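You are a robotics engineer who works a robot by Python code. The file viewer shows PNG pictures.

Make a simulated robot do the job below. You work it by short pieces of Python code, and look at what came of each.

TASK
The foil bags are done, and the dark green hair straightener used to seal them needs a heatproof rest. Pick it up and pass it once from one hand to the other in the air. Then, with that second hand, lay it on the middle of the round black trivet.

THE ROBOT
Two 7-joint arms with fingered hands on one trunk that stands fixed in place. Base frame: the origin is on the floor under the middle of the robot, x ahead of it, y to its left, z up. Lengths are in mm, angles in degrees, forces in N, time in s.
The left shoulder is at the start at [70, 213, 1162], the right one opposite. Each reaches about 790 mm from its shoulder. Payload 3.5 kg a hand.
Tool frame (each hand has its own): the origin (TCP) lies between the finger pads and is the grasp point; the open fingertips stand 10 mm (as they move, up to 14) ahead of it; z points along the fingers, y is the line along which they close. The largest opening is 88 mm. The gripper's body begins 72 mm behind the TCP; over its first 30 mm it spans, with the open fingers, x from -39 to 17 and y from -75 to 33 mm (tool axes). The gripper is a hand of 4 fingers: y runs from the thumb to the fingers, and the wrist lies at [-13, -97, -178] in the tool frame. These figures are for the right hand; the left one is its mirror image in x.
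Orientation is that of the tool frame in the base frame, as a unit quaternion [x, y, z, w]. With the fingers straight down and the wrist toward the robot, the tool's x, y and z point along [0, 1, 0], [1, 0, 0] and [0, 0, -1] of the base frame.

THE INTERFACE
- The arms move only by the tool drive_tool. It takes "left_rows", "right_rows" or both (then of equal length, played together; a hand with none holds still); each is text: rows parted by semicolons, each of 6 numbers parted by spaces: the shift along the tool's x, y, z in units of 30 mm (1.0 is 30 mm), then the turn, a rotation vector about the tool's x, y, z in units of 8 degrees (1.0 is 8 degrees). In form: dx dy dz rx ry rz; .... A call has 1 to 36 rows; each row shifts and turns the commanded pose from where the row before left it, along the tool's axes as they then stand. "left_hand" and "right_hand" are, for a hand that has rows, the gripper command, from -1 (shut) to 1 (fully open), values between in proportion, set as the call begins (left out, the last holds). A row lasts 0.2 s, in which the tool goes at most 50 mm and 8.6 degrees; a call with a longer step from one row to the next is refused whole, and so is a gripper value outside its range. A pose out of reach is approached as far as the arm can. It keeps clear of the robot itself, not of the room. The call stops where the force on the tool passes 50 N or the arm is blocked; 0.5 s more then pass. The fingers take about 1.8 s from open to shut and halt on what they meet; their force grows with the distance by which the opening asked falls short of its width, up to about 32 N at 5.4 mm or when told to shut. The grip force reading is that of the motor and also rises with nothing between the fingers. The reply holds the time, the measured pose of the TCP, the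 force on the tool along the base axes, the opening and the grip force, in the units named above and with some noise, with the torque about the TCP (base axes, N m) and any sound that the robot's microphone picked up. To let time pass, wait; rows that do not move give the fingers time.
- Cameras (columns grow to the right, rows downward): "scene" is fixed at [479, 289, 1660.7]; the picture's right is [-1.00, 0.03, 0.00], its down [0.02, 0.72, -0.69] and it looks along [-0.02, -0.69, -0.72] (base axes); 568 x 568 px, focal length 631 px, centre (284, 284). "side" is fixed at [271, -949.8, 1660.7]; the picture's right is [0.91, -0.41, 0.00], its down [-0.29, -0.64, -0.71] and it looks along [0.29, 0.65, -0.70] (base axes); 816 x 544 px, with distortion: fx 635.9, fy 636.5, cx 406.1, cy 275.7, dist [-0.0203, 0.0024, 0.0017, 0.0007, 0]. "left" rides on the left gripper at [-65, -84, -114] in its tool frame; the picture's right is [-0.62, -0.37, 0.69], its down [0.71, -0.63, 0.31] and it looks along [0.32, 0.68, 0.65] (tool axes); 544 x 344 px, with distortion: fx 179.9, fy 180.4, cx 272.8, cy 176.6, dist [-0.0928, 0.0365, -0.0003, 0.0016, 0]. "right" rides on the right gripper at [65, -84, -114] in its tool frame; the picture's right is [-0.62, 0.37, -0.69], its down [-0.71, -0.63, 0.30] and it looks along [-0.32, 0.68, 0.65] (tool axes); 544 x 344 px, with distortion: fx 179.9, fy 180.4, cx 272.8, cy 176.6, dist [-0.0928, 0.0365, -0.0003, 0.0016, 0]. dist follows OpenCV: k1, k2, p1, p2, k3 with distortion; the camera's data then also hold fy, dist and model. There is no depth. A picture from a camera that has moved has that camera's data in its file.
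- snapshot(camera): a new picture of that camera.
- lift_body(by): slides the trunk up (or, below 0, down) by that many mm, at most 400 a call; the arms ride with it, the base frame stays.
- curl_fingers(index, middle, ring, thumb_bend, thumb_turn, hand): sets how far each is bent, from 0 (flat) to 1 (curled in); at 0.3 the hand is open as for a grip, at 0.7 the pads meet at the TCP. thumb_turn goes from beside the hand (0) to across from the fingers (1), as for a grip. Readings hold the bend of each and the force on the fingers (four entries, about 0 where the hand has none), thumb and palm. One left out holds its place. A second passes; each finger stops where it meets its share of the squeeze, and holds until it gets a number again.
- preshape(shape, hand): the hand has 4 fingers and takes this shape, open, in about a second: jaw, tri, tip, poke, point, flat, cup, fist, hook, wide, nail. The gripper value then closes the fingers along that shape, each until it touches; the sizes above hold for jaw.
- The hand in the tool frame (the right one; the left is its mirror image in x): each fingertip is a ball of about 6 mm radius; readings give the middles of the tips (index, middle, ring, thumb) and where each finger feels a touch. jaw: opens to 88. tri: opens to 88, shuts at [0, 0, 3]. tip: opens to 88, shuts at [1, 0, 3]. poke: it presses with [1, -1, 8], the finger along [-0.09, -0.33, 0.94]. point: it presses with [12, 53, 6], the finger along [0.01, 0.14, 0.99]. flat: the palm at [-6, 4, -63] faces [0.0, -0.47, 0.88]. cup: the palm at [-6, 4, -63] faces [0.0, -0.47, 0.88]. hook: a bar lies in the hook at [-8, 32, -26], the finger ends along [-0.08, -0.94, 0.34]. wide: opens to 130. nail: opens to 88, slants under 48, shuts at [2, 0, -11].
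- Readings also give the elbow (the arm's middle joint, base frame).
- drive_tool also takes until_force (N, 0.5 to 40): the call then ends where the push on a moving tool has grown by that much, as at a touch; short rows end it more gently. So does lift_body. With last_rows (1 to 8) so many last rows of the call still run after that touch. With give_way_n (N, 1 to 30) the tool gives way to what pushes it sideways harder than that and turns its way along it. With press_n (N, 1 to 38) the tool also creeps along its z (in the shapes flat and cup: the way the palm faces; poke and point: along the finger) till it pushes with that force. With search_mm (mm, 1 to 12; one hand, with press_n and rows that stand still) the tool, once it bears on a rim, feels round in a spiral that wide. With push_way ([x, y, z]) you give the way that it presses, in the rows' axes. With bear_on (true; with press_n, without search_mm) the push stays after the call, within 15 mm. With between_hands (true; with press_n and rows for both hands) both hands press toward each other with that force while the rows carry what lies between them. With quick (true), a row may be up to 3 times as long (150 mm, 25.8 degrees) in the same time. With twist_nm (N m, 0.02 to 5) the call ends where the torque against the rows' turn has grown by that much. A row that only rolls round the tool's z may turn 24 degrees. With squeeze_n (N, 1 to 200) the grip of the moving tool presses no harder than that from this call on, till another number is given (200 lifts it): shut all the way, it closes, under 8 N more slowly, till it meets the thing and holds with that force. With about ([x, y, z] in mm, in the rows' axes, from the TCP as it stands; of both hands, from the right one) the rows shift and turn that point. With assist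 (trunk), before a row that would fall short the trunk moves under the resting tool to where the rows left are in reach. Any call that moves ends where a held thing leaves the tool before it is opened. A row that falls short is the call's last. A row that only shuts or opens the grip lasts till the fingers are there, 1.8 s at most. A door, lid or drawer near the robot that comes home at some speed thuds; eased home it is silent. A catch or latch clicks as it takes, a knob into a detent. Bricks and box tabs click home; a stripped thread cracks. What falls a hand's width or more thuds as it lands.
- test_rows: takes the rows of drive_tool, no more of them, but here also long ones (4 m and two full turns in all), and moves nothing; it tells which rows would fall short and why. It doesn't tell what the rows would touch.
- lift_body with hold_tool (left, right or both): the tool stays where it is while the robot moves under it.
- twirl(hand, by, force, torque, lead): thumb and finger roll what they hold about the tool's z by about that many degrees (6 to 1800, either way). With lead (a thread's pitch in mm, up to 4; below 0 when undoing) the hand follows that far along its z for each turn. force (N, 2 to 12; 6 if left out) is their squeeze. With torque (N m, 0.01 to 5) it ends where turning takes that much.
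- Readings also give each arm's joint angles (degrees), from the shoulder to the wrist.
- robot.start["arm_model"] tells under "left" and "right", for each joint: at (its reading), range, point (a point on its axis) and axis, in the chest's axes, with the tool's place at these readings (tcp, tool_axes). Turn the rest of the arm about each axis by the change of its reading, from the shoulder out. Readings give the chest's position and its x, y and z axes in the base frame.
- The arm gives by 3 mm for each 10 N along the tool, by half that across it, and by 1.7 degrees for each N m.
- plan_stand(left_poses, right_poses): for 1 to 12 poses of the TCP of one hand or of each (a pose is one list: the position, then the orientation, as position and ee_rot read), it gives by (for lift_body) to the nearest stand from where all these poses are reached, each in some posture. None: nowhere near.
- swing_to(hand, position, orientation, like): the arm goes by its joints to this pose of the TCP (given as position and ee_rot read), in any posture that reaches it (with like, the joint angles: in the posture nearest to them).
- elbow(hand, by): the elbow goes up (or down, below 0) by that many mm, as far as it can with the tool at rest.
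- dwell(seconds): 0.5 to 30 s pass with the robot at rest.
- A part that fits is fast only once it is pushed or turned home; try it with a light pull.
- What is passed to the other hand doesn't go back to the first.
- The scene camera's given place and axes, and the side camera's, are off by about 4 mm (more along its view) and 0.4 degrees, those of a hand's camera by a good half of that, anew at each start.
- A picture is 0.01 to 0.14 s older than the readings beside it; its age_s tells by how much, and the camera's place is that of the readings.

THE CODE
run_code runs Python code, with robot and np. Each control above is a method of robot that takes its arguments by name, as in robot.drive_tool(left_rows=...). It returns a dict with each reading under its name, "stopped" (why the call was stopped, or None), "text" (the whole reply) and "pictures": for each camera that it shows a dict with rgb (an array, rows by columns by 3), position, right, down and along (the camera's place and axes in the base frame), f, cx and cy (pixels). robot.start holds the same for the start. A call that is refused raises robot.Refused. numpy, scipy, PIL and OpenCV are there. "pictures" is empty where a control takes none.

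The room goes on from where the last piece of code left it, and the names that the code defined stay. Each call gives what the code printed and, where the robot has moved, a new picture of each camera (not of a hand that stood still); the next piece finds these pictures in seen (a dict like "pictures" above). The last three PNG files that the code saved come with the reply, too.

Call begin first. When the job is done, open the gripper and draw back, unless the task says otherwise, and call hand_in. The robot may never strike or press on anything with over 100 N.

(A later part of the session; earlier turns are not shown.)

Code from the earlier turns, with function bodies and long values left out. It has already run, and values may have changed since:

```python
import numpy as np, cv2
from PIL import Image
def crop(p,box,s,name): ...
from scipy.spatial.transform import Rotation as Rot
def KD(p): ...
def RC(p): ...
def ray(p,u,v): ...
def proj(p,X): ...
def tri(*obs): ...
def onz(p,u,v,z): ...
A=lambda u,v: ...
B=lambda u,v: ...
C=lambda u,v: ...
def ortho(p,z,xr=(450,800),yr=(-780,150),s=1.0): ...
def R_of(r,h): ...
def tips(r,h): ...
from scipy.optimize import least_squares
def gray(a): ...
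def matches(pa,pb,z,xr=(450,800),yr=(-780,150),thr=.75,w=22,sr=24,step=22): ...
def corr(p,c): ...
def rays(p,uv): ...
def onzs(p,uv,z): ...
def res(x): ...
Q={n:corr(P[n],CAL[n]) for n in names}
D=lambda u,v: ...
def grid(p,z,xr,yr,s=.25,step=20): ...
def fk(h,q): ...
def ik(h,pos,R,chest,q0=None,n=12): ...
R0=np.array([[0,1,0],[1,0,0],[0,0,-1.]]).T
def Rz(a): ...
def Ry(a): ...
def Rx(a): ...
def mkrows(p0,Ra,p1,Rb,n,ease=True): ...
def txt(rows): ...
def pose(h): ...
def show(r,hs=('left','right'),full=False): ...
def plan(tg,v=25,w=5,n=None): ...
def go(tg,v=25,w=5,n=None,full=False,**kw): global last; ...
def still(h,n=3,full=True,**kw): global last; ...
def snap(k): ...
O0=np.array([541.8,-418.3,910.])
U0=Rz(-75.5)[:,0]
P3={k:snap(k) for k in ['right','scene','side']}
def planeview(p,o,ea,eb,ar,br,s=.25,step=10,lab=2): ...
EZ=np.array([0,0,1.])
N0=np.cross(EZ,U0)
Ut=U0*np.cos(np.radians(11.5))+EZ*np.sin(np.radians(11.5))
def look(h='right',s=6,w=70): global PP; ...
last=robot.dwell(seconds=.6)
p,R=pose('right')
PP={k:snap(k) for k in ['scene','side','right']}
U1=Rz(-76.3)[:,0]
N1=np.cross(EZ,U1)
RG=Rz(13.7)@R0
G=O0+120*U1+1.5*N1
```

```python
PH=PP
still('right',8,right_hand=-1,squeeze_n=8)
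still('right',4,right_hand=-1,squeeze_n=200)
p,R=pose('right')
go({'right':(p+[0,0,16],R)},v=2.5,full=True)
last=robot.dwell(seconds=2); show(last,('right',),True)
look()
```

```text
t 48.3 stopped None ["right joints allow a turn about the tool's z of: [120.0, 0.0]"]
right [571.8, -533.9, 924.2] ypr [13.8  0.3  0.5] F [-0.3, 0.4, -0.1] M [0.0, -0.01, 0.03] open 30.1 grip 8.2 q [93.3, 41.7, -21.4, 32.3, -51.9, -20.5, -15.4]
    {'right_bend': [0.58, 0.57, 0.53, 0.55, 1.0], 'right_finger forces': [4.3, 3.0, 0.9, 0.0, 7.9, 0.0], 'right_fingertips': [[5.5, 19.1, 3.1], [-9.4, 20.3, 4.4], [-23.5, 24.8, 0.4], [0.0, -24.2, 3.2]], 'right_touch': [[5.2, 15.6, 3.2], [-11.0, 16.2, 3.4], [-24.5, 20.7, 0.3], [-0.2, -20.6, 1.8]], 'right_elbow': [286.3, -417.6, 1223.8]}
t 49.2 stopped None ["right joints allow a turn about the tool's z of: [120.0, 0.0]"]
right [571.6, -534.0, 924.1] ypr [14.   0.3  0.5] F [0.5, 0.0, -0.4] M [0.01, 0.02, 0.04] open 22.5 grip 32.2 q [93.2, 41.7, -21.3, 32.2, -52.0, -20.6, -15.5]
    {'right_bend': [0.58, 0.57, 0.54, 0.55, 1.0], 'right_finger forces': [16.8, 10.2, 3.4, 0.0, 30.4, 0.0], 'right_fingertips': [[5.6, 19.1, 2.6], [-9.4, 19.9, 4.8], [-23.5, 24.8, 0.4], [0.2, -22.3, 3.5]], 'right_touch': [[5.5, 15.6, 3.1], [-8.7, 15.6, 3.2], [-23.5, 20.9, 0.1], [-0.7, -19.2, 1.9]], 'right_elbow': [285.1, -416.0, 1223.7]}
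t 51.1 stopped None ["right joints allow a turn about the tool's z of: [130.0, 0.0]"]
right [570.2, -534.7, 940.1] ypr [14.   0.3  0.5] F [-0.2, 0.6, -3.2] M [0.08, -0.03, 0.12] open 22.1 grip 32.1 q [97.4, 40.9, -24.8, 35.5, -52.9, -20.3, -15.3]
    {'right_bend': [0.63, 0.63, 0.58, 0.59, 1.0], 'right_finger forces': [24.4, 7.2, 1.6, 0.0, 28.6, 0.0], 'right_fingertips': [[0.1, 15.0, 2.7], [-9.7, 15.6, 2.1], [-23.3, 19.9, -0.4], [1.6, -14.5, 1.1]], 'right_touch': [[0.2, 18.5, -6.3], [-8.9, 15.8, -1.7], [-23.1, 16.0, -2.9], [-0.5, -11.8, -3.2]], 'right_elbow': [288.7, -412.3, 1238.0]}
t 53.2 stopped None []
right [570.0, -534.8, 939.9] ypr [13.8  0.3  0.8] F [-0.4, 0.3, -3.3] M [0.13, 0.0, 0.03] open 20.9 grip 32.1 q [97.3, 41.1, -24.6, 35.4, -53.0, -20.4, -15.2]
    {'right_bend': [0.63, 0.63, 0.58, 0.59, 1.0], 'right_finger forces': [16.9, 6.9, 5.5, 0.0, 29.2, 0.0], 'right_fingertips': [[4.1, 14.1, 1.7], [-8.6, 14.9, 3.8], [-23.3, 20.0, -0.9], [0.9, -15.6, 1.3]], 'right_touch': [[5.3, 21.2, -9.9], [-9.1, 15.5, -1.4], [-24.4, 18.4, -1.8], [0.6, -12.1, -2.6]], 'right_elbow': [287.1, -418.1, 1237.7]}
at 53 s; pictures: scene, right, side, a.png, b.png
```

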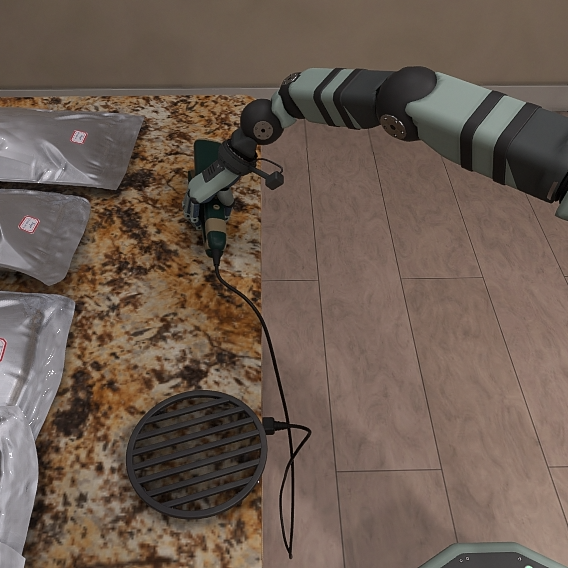

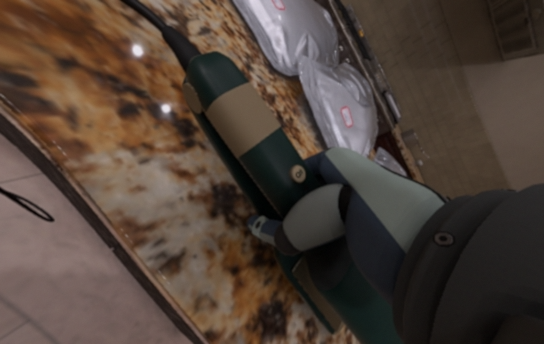

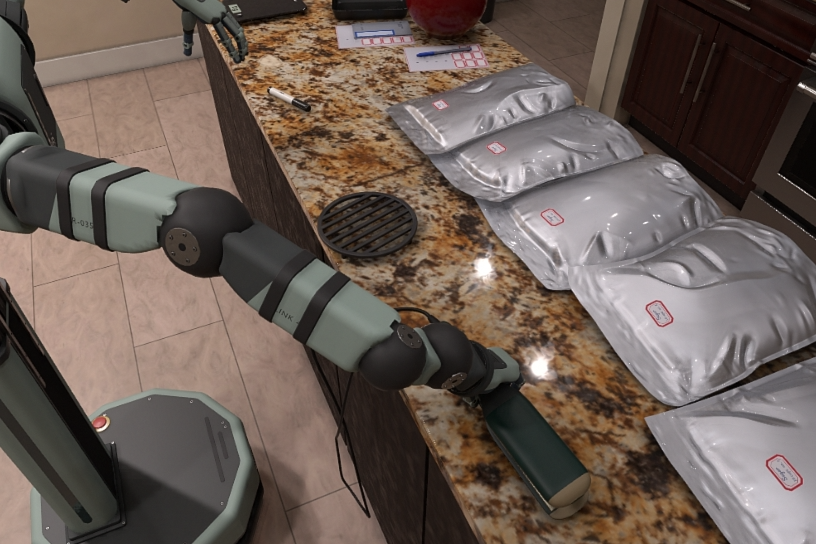

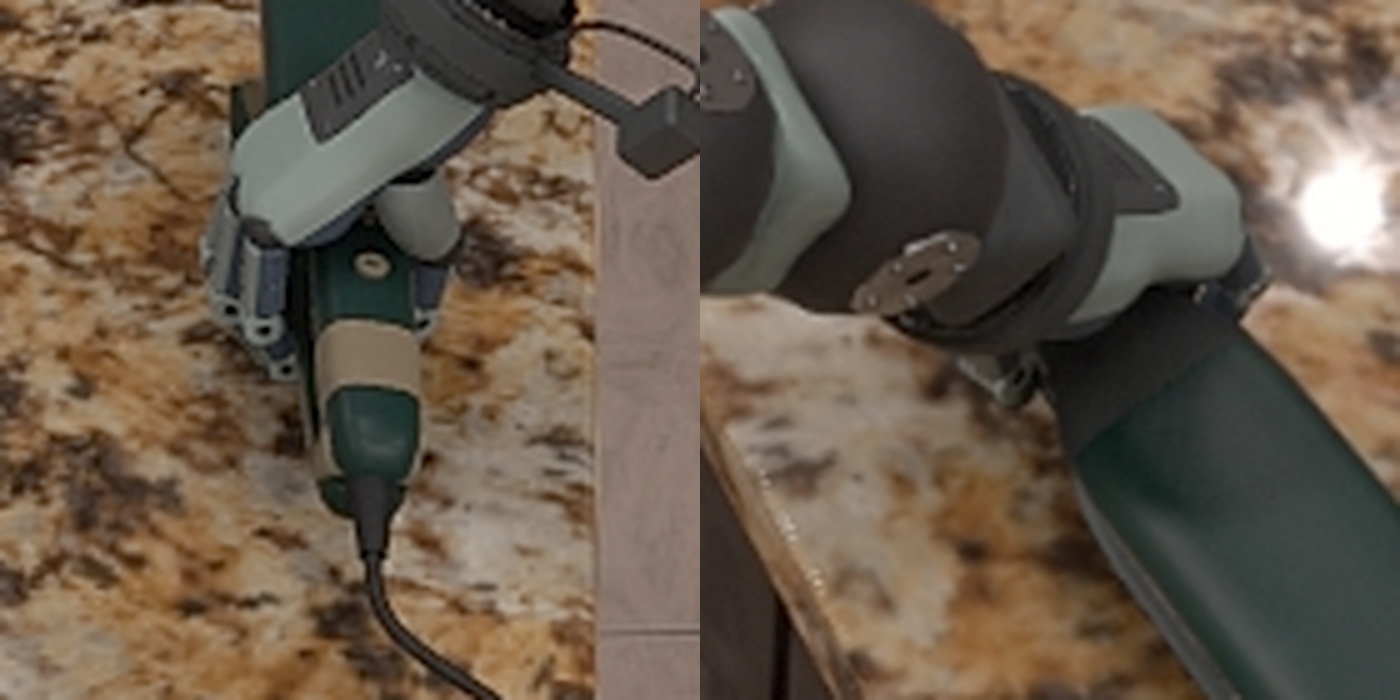

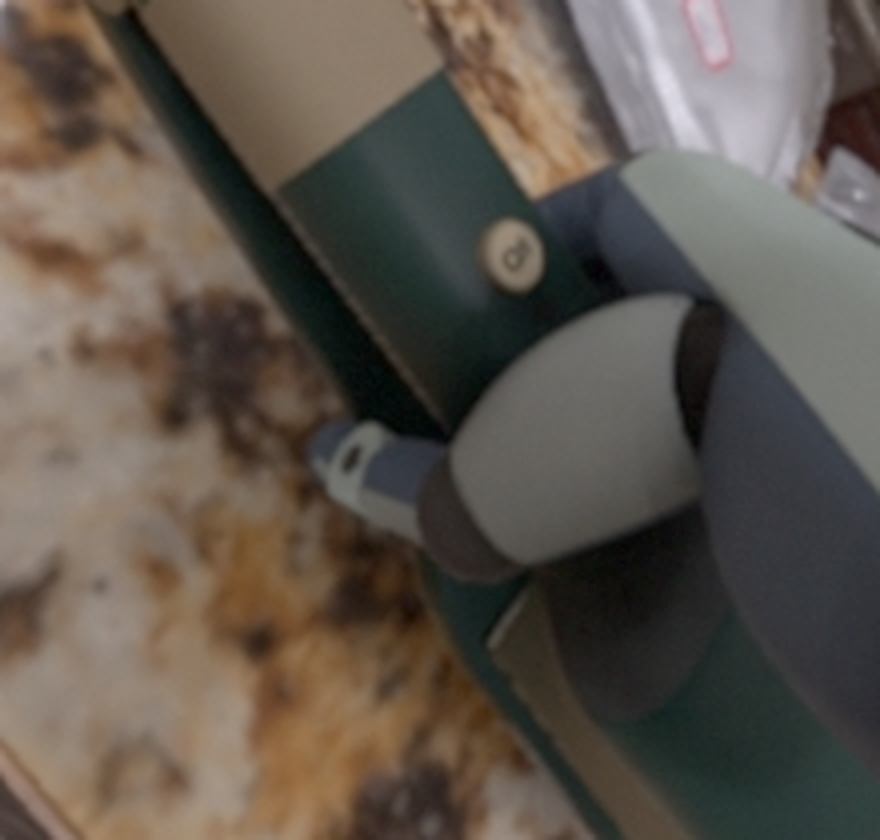

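```python
def zoom(p,box,s,name,g=.7):
    im=Image.fromarray(p['rgb']).crop(box); im=np.array(im.resize((im.width*s,im.height*s),Image.LANCZOS))
    Image.fromarray((255*(im/255.)**g).astype('u1')).save(name)
PT=PP
zoom(PT['side'],(450,360,630,540),5,'a.png')
zoom(PT['scene'],(160,120,280,300),6,'b.png')
im=np.hstack([cv2.resize(x['right']['rgb'][30:344,120:400],None,fx=3,fy=3,interpolation=cv2.INTER_CUBIC) for x in (PH,PT)])
Image.fromarray((255*(im/255.)**.65).astype('u1')).save('c.png')
```

```text
at 53 s; pictures: a.png, b.png, c.png
```

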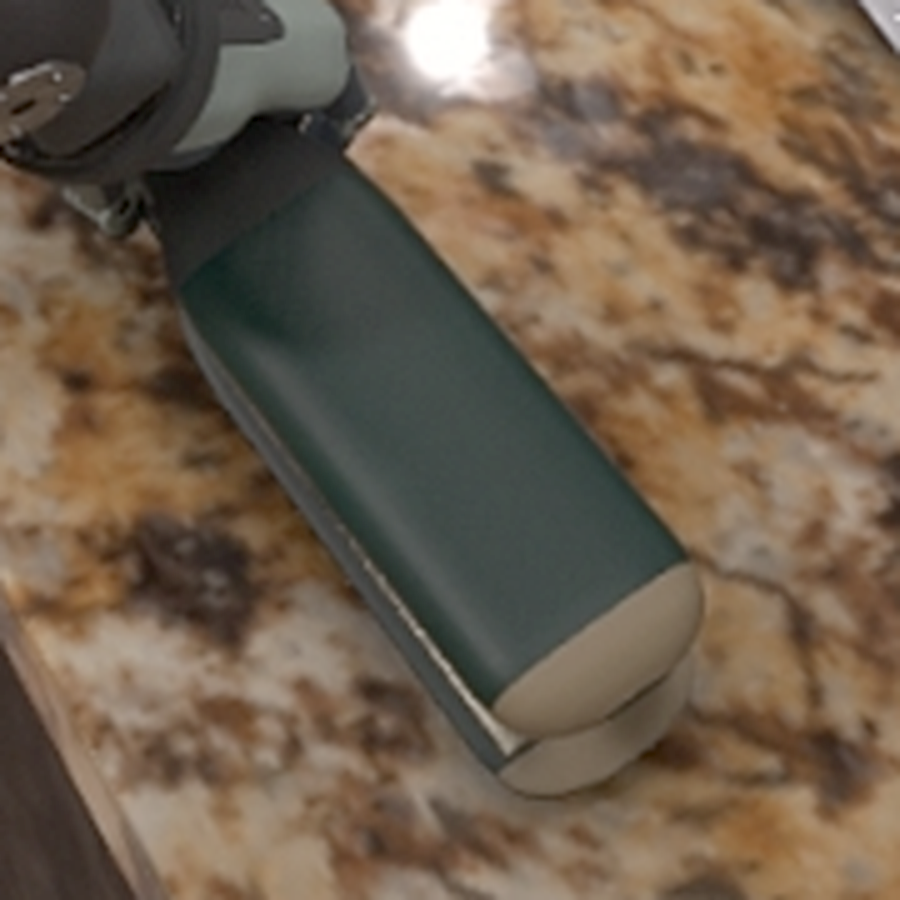

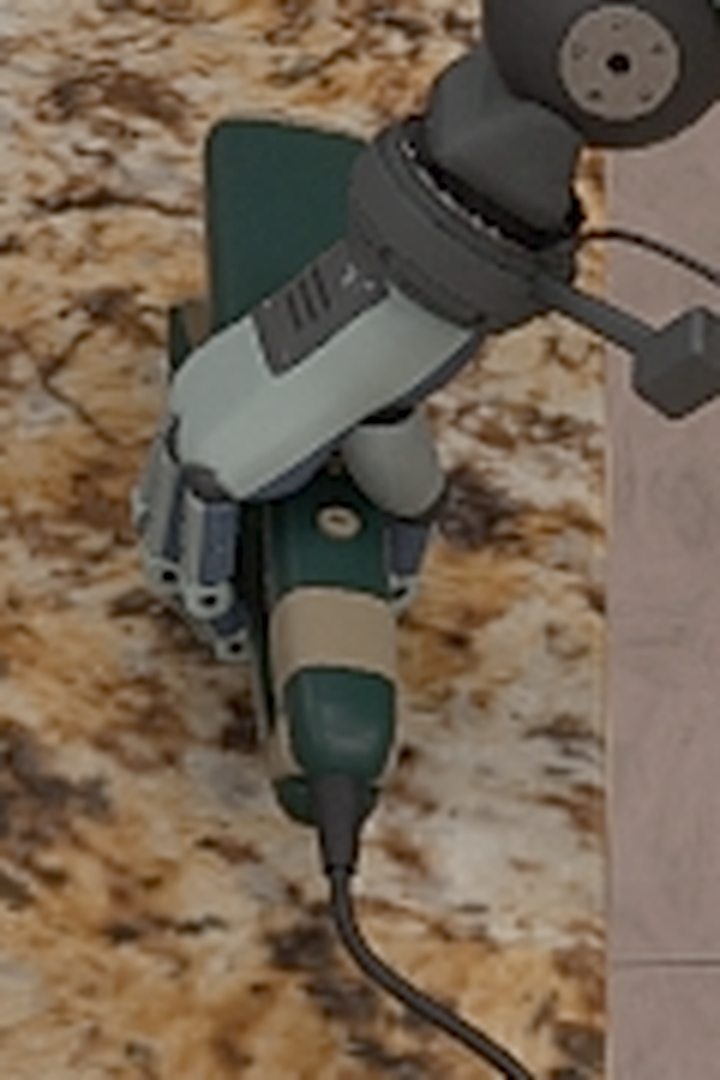

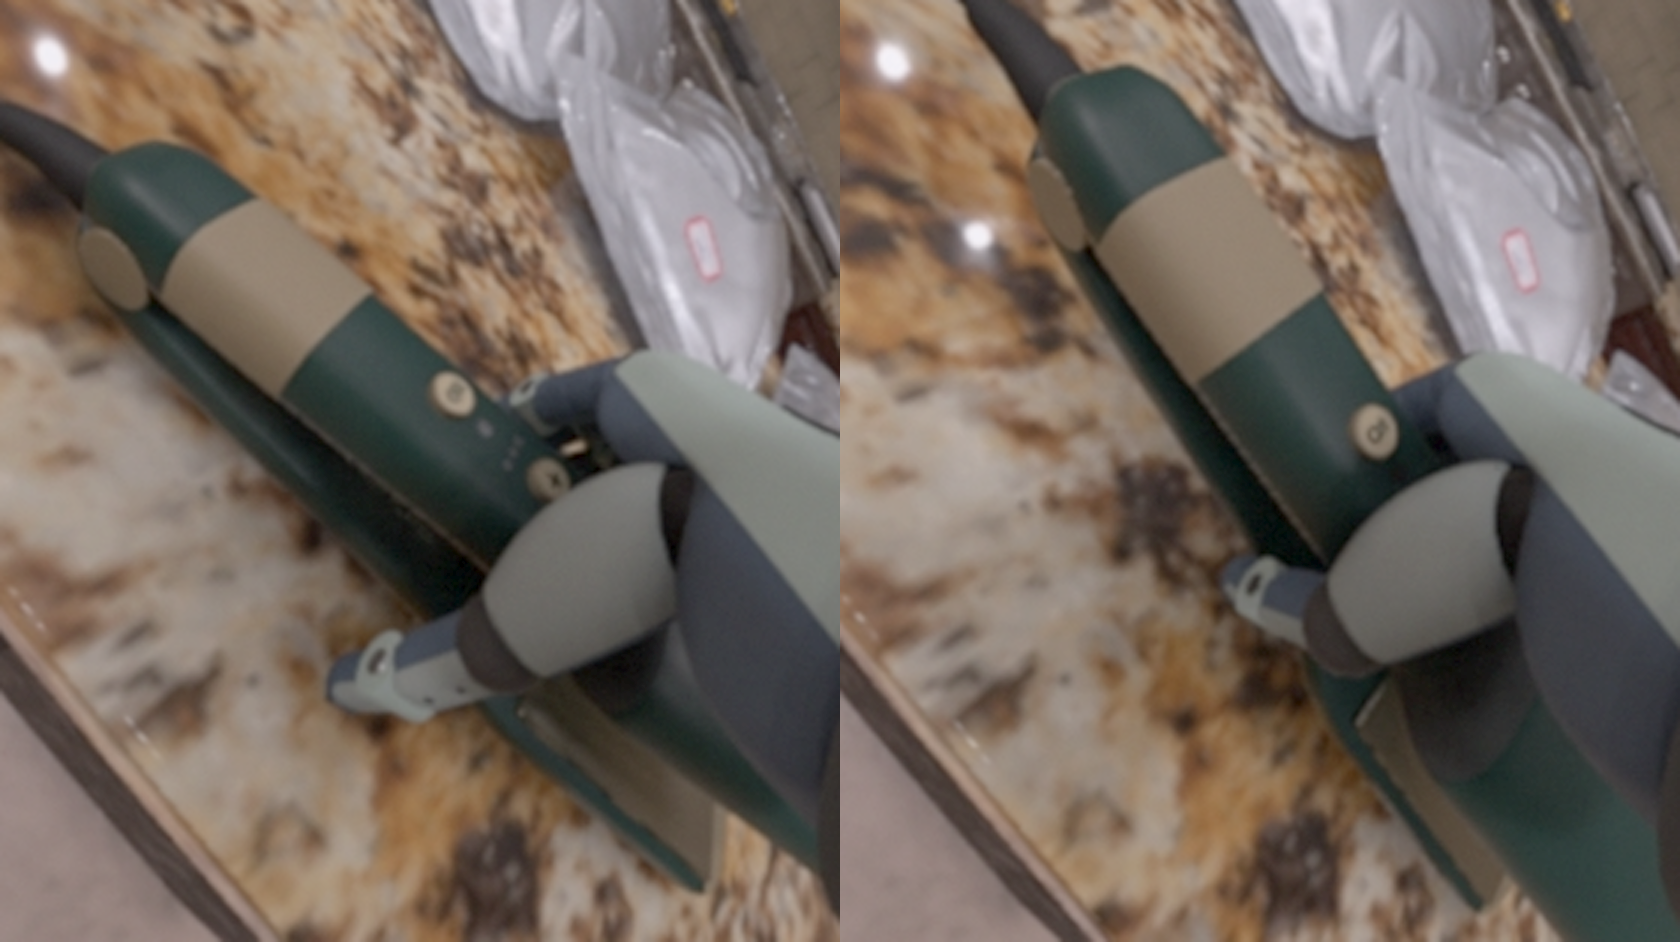

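```python
def Z(p,box,s): return lambda u,v:(p,box[0]+u/s-.5,box[1]+v/s-.5)
RO0=np.array([U0,N0,EZ]).T; RO1=np.array([U1,N1,EZ]).T
def toO(obs,R,O):
    p,u,v=obs; q=dict(p); q['position']=R.T@(p['position']-O)
    for k in('right','down','along'): q[k]=R.T@p[k]
    return q,u,v
sc,sd=Q['scene'],Q['side']
H=Z(PH['right'],(120,30),3); E=Z(P3['right'],(140,60),5)
o0=lambda x:toO(x,RO0,O0); o1=lambda x:toO(x,RO1,O0)
KP={}
for n,ob in dict(pw=[o0(A(373,537)),o0(B(665,310)),o1(H(452,394))],plus=[o0(A(354,469)),o0(B(725,354)),o1(H(549,480))],
   hingeR=[o0(B(507,280)),o0(E(637,362)),o1(H(113,269))],band0R=[o0(B(523,290)),o0(E(678,388)),o1(H(158,298))],band1R=[o0(B(580,330)),o0(E(766,468)),o1(H(282,398))],
   pl0R=[o0(B(775,575)),o1(H(519,712))],pl1R=[o0(B(1050,840)),o1(H(700,872))],root=[o0(A(432,775)),o0(B(498,222)),o0(E(618,292)),o1(H(92,180))]).items():
    X,e=tri(*ob); KP[n]=X; print(n,X,e)
def onplane(obs,axis,val):
    o,d=ray(*obs); return o+d*(val-o[axis])/d[axis]
KP['utipR']=onplane(o0(B(1062,738)),1,-28.5); KP['ltipR']=onplane(o0(B(1040,862)),1,-28.5); print(KP['utipR'],KP['ltipR'])
def fit(obs,R,O):
    def f(x):
        Rr=Rot.from_rotvec(x[3:]).as_matrix()@R
        return np.concatenate([proj(p,O+x[:3]+Rr@KP[n])[0]-[u,v] for n,(p,u,v) in obs])
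    o=least_squares(f,np.zeros(6),loss='soft_l1'); Rr=Rot.from_rotvec(o.x[3:]).as_matrix()@R
    print('res',o.fun); print('origin',O+o.x[:3],'ypr',Rot.from_matrix(Rr).as_euler('ZYX',degrees=True)); return Rr,O+o.x[:3]
a=Z(PT['side'],(450,360),5); b=Z(PT['scene'],(160,120),6); c=Z(PT['right'],(120-280,30),3)
Rr,Or=fit([('pw',b(337,520)),('pw',c(1374,432)),('band0R',c(1097,243)),('band1R',c(1198,385)),('hingeR',c(1058,204)),('pl0R',c(1360,724)),('utipR',a(493,708)),('ltipR',a(500,773)),('root',b(338,778))],RO1,O0)
for X in [(282,20,0),(282,-20,0),(120,0,11),(0,0,10)]: print(X,Or+Rr@X, R_of(last,'right').T@(Or+Rr@X-pose('right')[0]))
```

```text
pw [83.8  1.1 55.7] [0.4 0.5 0.6]
plus [112.5   1.   61.5] [0.5 0.5 0.6]
hingeR [ 19.1 -13.9  20.5] [0.7 1.  0.3]
band0R [ 30.1 -15.6  27. ] [0.6 0.8 0.3]
band1R [ 60.5 -15.6  33.9] [0.4 0.7 1.1]
pl0R [166.7 -24.2  20.9] [0.5 0.5]
pl1R [282.9 -22.1  18. ] [1. 1.]
root [ 1.4 -1.1 22.3] [2.6 2.5 1.2 2.1]
[278.7 -28.5  83.2] [285.5 -28.5  17.8]
res [ 0.4 -0.7  1.2 -1.5 -0.6  2.1 -0.2 -1.   0.5 -0.  -0.3 -0.3 -0.1  0.6  0.3  1.   1.6  1. ]
origin [ 561.1 -420.9  960. ] ypr [-81.5   9.5  17.2]
(282, 20, 0) [ 621.3 -694.1  919.1] [-167.2   11.9   18.5]
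(282, -20, 0) [ 583.2 -697.8  907.4] [-161.8  -25.9   30.4]
(120, 0, 11) [ 575.6 -540.1  950.5] [ -6.4   4.1 -10.7]
(0, 0, 10) [ 558.4 -422.9  969.4] [111.8  15.3 -28.1]
at 53 s; pictures: none, as the robot has not moved
```

```python
p,R=pose('right')
for dz in (8,16):
    go({'right':(p+[0,0,dz],R)},v=2.5)
    last=robot.dwell(seconds=2.0); show(last,('right',),True)
PT=PP={k:snap(k) for k in ['scene','side','right']}
def three(PP,h='right',bs=(450,350,630,530),bc=(160,110,280,290)):
    zoom(PP['side'],bs,5,'a.png'); zoom(PP['scene'],bc,6,'b.png')
    zoom(PP[h],(120,0,400,344) if h=='right' else (144,0,424,344),3,'c.png',.65)
three(PP)
```

```text
t 54.2 stopped None ["right joints allow a turn about the tool's z of: [120.0, 0.0]"]
right [570.5, -533.2, 947.9] ypr [14.   0.4  0.5] F [-0.7, -0.2, -3.9] M [0.12, 0.03, 0.01] open 20.9 grip 31.6 q [99.2, 40.5, -26.3, 36.9, -53.3, -20.3, -15.2]
t 56.3 stopped None []
right [570.7, -533.1, 947.8] ypr [14.   0.4  0.5] F [0.5, 0.0, -4.0] M [0.09, 0.02, 0.03] open 21.1 grip 32.0 q [99.2, 40.5, -26.3, 36.8, -53.3, -20.3, -15.2]
    {'right_bend': [0.64, 0.63, 0.58, 0.6, 1.0], 'right_finger forces': [19.3, 6.5, 4.8, 0.0, 30.0, 0.0], 'right_fingertips': [[2.8, 14.1, 1.7], [-8.9, 14.2, 3.0], [-24.2, 19.8, -0.1], [-1.3, -14.9, 1.2]], 'right_touch': [[2.5, 21.2, -10.1], [-8.9, 15.5, -3.5], [-24.3, 16.7, -2.4], [-1.7, -12.9, -2.4]], 'right_elbow': [289.4, -414.7, 1247.5]}
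t 57.3 stopped None ["right joints allow a turn about the tool's z of: [130.0, 0.0]"]
right [570.9, -535.3, 955.7] ypr [14.   0.4  0.5] F [0.2, -0.3, -3.6] M [0.12, -0.02, 0.08] open 21.1 grip 32.5 q [100.6, 40.5, -27.2, 37.5, -53.7, -20.6, -15.1]
t 59.3 stopped None []
right [570.8, -535.5, 955.4] ypr [13.8  0.3  0.6] F [0.1, -0.4, -4.3] M [0.09, 0.04, 0.05] open 21.1 grip 31.4 q [100.6, 40.5, -27.2, 37.5, -53.7, -20.7, -15.1]
    {'right_bend': [0.64, 0.63, 0.58, 0.6, 1.0], 'right_finger forces': [19.4, 6.5, 4.7, 0.0, 29.9, 0.0], 'right_fingertips': [[2.8, 14.1, 1.7], [-8.9, 14.2, 3.0], [-24.2, 19.8, -0.1], [-1.3, -14.9, 1.2]], 'right_touch': [[2.0, 20.8, -10.0], [-8.9, 15.7, -2.0], [-24.1, 17.3, -2.4], [-0.7, -12.7, -2.9]], 'right_elbow': [286.8, -417.1, 1252.2]}
at 59 s; pictures: scene, right, side, a.png, b.png, c.png
```

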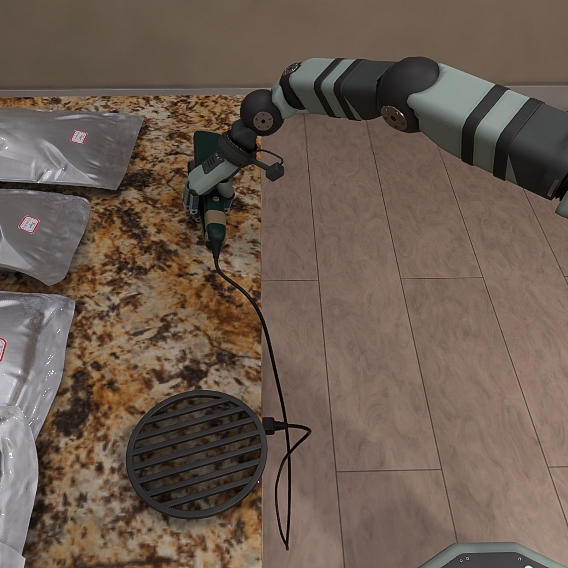

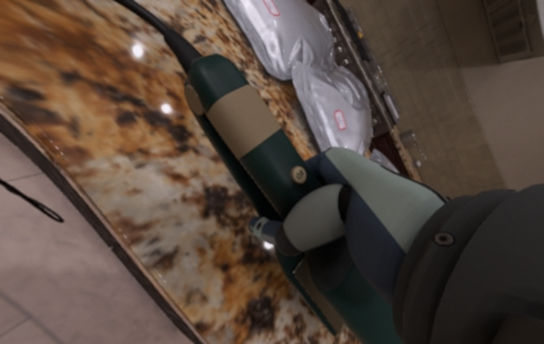

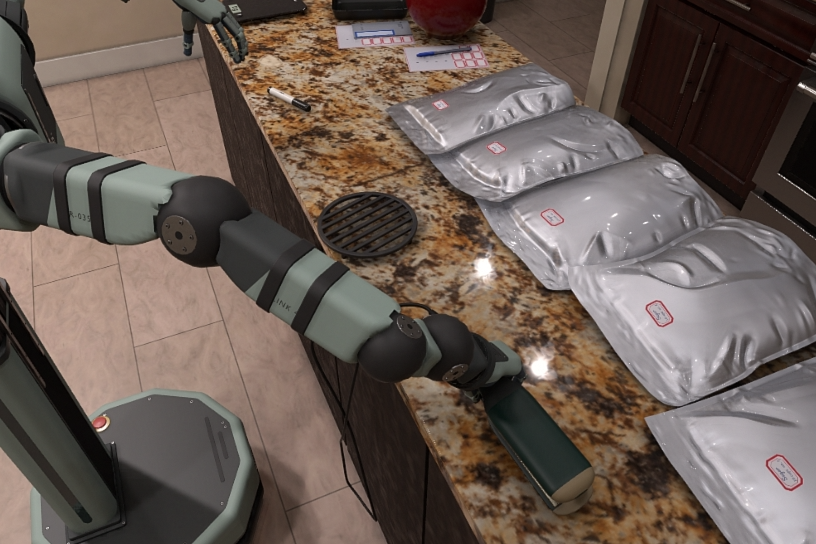

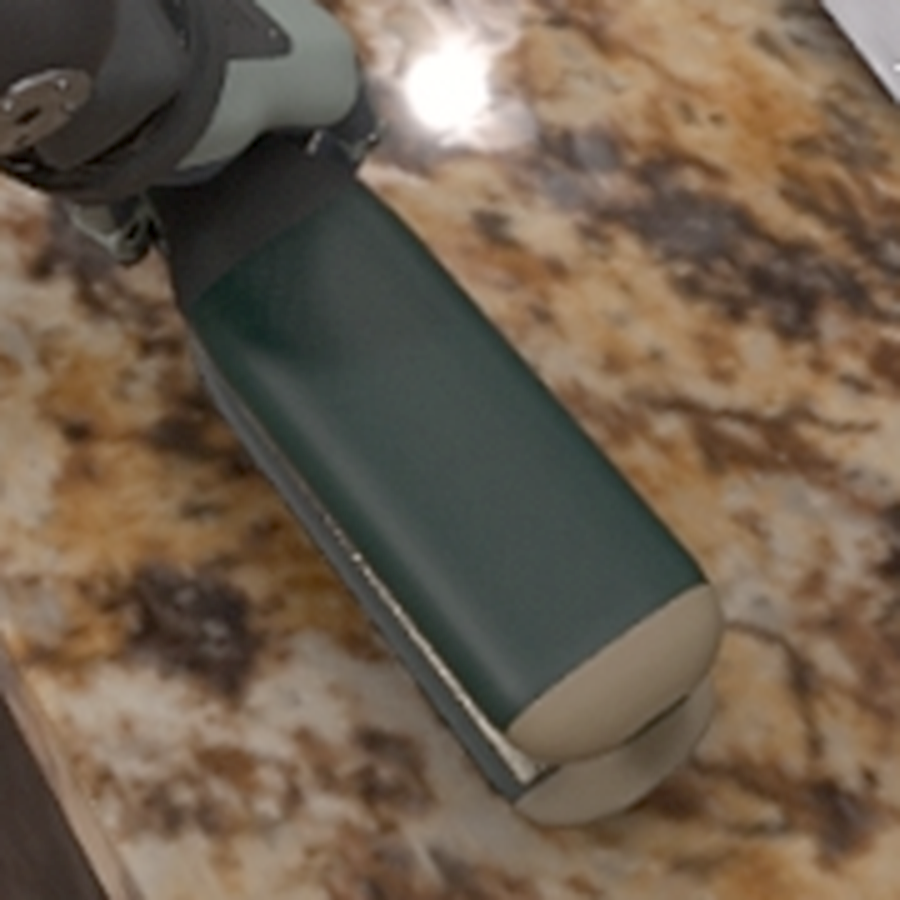

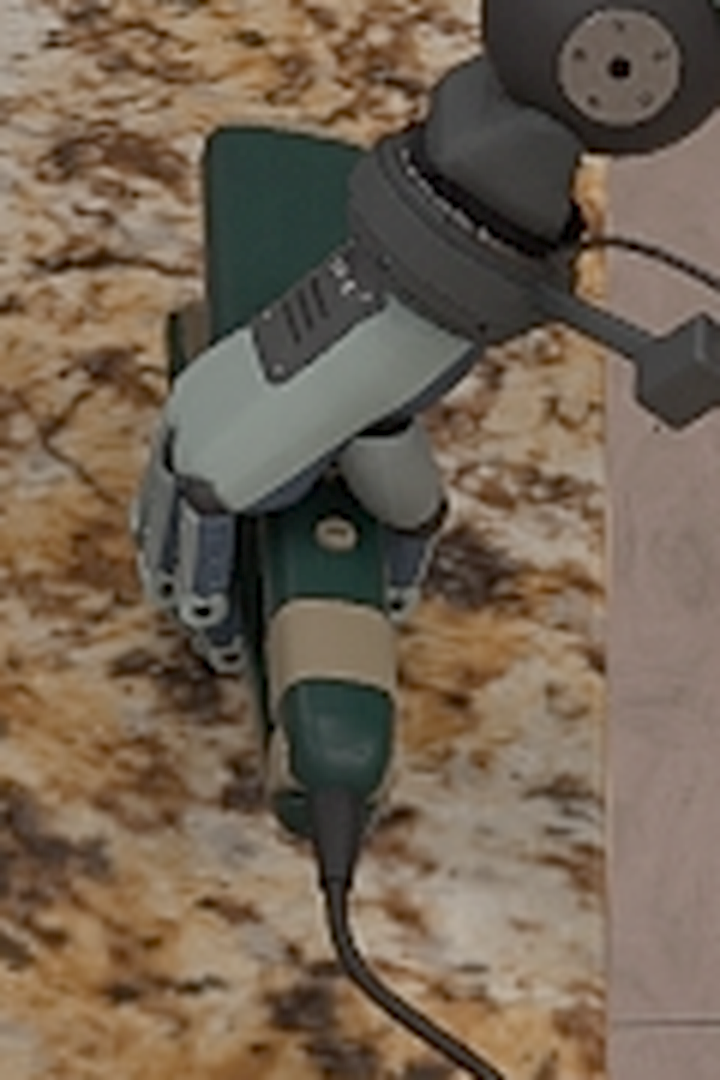

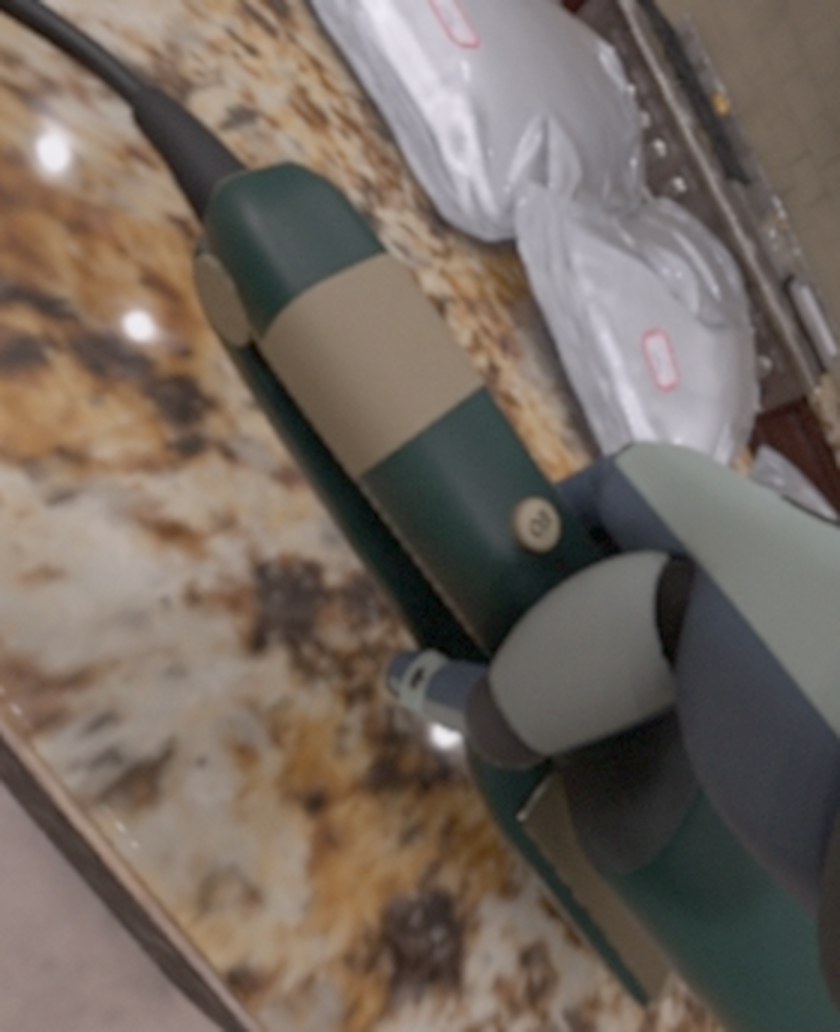

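```python
a=Z(PT['side'],(450,350),5); b=Z(PT['scene'],(160,110),6); c=Z(PT['right'],(120,0),3)
Rr,Or=fit([('pw',b(335,533)),('pw',c(537,524)),('band0R',c(258,338)),('band1R',c(357,478)),('hingeR',c(224,299)),('pl0R',c(522,816)),('utipR',a(506,736)),('ltipR',a(513,806)),('root',b(336,792))],Rr,Or)
p,R=pose('right')
print('tips in obj',(tips(last,'right')-Or)@Rr)
print('touch in obj',(p+np.array(last['right_touch'])@R.T-Or)@Rr)
print('tcp',Rr.T@(p-Or),'palm',Rr.T@(p+R@[-6,4,-63]-Or),Rr.T@(p+R@[17,4,-63]-Or))
last=robot.dwell(seconds=4); show(last,('right',))
```

```text
res [ 1.1 -0.5  0.6 -1.3  0.   2.2  1.  -0.8 -0.5  0.2 -0.2 -0.9 -0.4  0.4 -0.1  0.8  2.6  1.4]
origin [ 559.2 -423.   973.6] ypr [-81.4   9.2  17.1]
tips in obj [[110.7   7.3  -4.7]
 [122.4   8.6  -4.6]
 [136.5  16.8  -1.6]
 [117.2 -19.4   5.3]]
touch in obj [[109.1  17.3   4.4]
 [121.5  11.5  -0.3]
 [136.3  15.1   1.3]
 [115.8 -16.2   8.4]]
tcp [114.5  -5.1   1.7] palm [110.6  18.1  60.5] [88.  15.1 57.9]
t 63.3 stopped None []
right [570.9, -535.4, 955.5] ypr [13.8  0.3  0.6] F [-0.6, 0.2, -3.8] M [0.15, -0.04, 0.06] open 21.1 grip 32.0 q [100.6, 40.5, -27.2, 37.5, -53.7, -20.7, -15.1]
at 63 s; pictures: scene, side
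```

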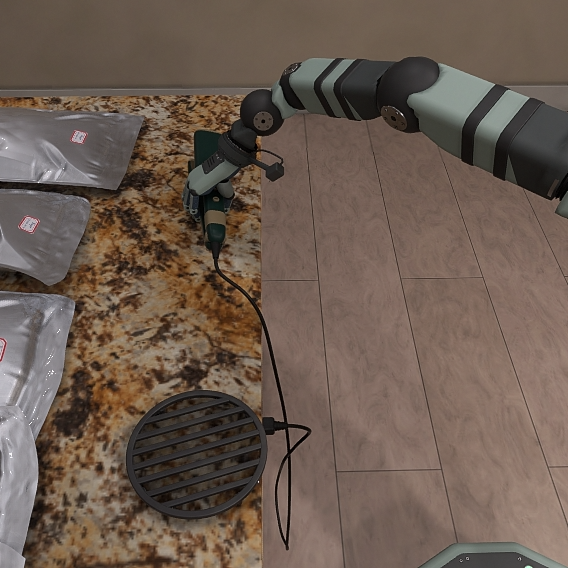

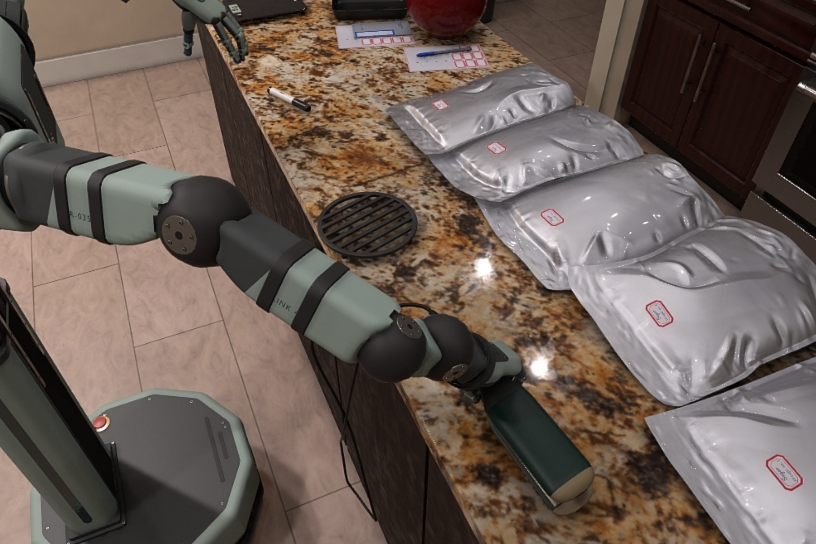

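```python
p,R=pose('right')
Rt=Rot.from_rotvec(-np.radians(6)*N1).as_matrix()@R
go({'right':(p+[0,0,-8],Rt)},v=3,w=1.5)
go({'right':(np.r_[p[:2],921.5],Rt)},v=2,until_force=5,full=True)
```

```text
t 64.4 stopped None ["right joints allow a turn about the tool's z of: [130.0, -10.0]"]
right [568.1, -536.3, 948.9] ypr [13.6  0.3 -5.3] F [0.2, -0.5, -3.4] M [0.17, 0.06, 0.02] open 21.1 grip 31.9 q [104.7, 34.0, -35.7, 49.9, -50.0, -9.8, -20.3]
t 67.6 stopped None ["right joints allow a turn about the tool's z of: [120.0, 0.0]"]
right [572.6, -533.9, 921.6] ypr [13.7  0.2 -5.4] F [-0.1, 0.3, -1.8] M [0.14, 0.07, 0.06] open 21.2 grip 32.1 q [99.2, 35.1, -32.0, 45.5, -48.8, -8.9, -19.9]
    {'right_bend': [0.64, 0.63, 0.59, 0.6, 1.0], 'right_finger forces': [18.0, 5.6, 5.9, 0.0, 28.5, 0.1], 'right_fingertips': [[2.8, 14.1, 1.7], [-9.6, 14.4, 2.1], [-23.9, 20.0, -1.1], [-1.3, -14.9, 1.2]], 'right_touch': [[2.3, 21.0, -11.4], [-10.3, 15.6, -2.5], [-25.0, 16.3, -3.2], [-1.4, -12.8, -3.5]], 'right_elbow': [304.1, -396.8, 1249.6]}
at 68 s; pictures: scene, right, side
```

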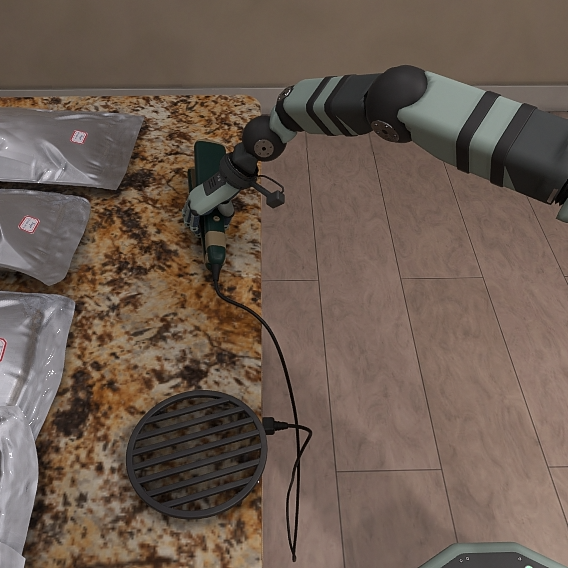

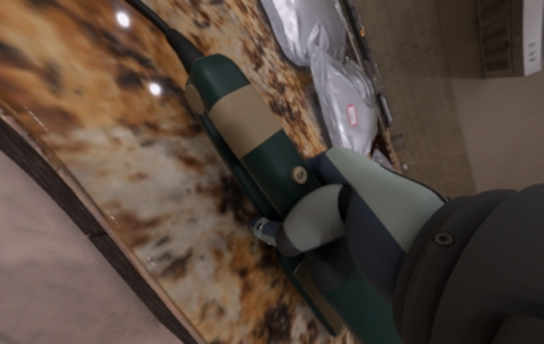

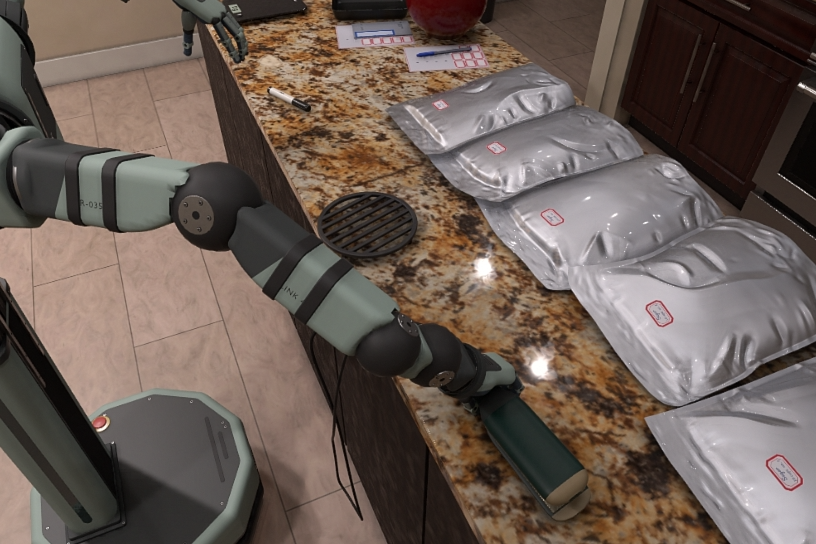

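```python
for g in (-0.45,-0.35,-0.25,-0.12,0.1):
    still('right',2,right_hand=g,full=(g>-.3))
still('right',3,right_hand=0.65,full=False)
p,R=pose('right')
go({'right':(p+[0,0,90]-50*U1,R)},v=12)
PP={k:snap(k) for k in ['scene','side','right']}
three(PP,bs=(410,330,620,530),bc=(160,120,280,300))
```

```text
t 69.2 stopped None ["right joints allow a turn about the tool's z of: [120.0, 0.0]"]
right [572.5, -534.0, 921.3] ypr [13.8  0.1 -5.1] F [-0.6, 0.3, -0.3] M [0.13, 0.04, 0.11] open 22.7 grip 3.0 q [98.9, 35.4, -31.6, 44.8, -49.0, -9.4, -19.7]
t 70.5 stopped None ["right joints allow a turn about the tool's z of: [120.0, 0.0]"]
right [572.8, -534.2, 921.3] ypr [13.6  0.1 -5.4] F [0.0, 0.4, -1.6] M [0.02, 0.03, 0.03] open 29.6 grip 0.0 q [98.8, 35.3, -31.7, 44.8, -48.8, -9.4, -19.6]
t 71.4 stopped None ["right joints allow a turn about the tool's z of: [120.0, 0.0]"]
right [572.9, -534.1, 921.4] ypr [13.6  0.1 -5.3] F [-1.5, -0.2, -2.0] M [0.03, -0.01, 0.01] open 34.0 grip 0.0 q [98.8, 35.4, -31.7, 44.8, -48.8, -9.4, -19.6]
    {'right_bend': [0.55, 0.54, 0.53, 0.52, 1.0], 'right_finger forces': [0.3, 0.4, 0.4, 0.1, 1.2, 0.0], 'right_fingertips': [[4.8, 21.6, 3.1], [-8.8, 23.6, 4.6], [-22.5, 25.2, -0.1], [0.0, -23.1, 1.4]], 'right_touch': [[4.3, 17.7, 0.1], [-9.1, 18.6, 1.5], [-25.0, 20.8, 0.1], [-0.9, -16.9, 0.4]], 'right_elbow': [302.3, -393.5, 1250.8]}
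t 72.8 stopped None ["right joints allow a turn about the tool's z of: [120.0, 0.0]"]
right [572.6, -533.7, 921.1] ypr [13.6  0.1 -5.3] F [0.0, 0.2, 0.0] M [0.0, 0.04, 0.01] open 39.6 grip 0.0 q [98.8, 35.3, -31.7, 44.9, -48.8, -9.2, -19.7]
    {'right_bend': [0.52, 0.53, 0.52, 0.52, 1.0], 'right_finger forces': [0.0, 0.1, 0.4, 0.0, 0.1, 0.1], 'right_fingertips': [[4.9, 25.6, 2.8], [-9.0, 25.5, 2.9], [-23.0, 25.9, 0.7], [-1.7, -26.0, 2.7]], 'right_touch': [None, None, [-25.2, 20.8, 0.2], None], 'right_elbow': [302.3, -393.5, 1250.8]}
t 73.8 stopped None ["right joints allow a turn about the tool's z of: [120.0, 0.0]"]
right [572.7, -534.1, 920.1] ypr [13.6  0.1 -5.3] F [0.0, 0.3, 0.0] M [-0.02, 0.0, -0.03] open 47.9 grip 0.1 q [98.8, 35.3, -31.7, 44.9, -48.7, -9.2, -19.7]
    {'right_bend': [0.48, 0.48, 0.48, 0.49, 1.0], 'right_finger forces': [0.0, 0.0, 0.0, 0.1, 0.0, 0.0], 'right_fingertips': [[4.4, 30.1, 3.3], [-8.4, 29.8, 2.6], [-23.9, 29.7, 0.6], [0.3, -30.8, 2.5]], 'right_elbow': [302.3, -393.5, 1250.8]}
t 75.2 stopped None ["right joints allow a turn about the tool's z of: [120.0, 0.0]"]
right [572.7, -534.0, 920.1] ypr [13.6  0.1 -5.3] F [-0.3, 0.1, -0.7] M [0.01, 0.0, 0.0] open 72.1 grip 0.1 q [98.8, 35.3, -31.7, 44.9, -48.7, -9.2, -19.7]
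t 77.5 stopped None ["right joints allow a turn about the tool's z of: [150.0, -30.0]"]
right [561.4, -486.4, 1011.0] ypr [13.6  0.1 -5.3] F [0.4, 0.6, 0.4] M [-0.01, -0.01, 0.02] open 72.1 grip 0.1 q [118.6, 21.5, -45.2, 72.0, -51.8, -4.5, -22.3]
at 78 s; pictures: scene, right, side, a.png, b.png, c.png
```

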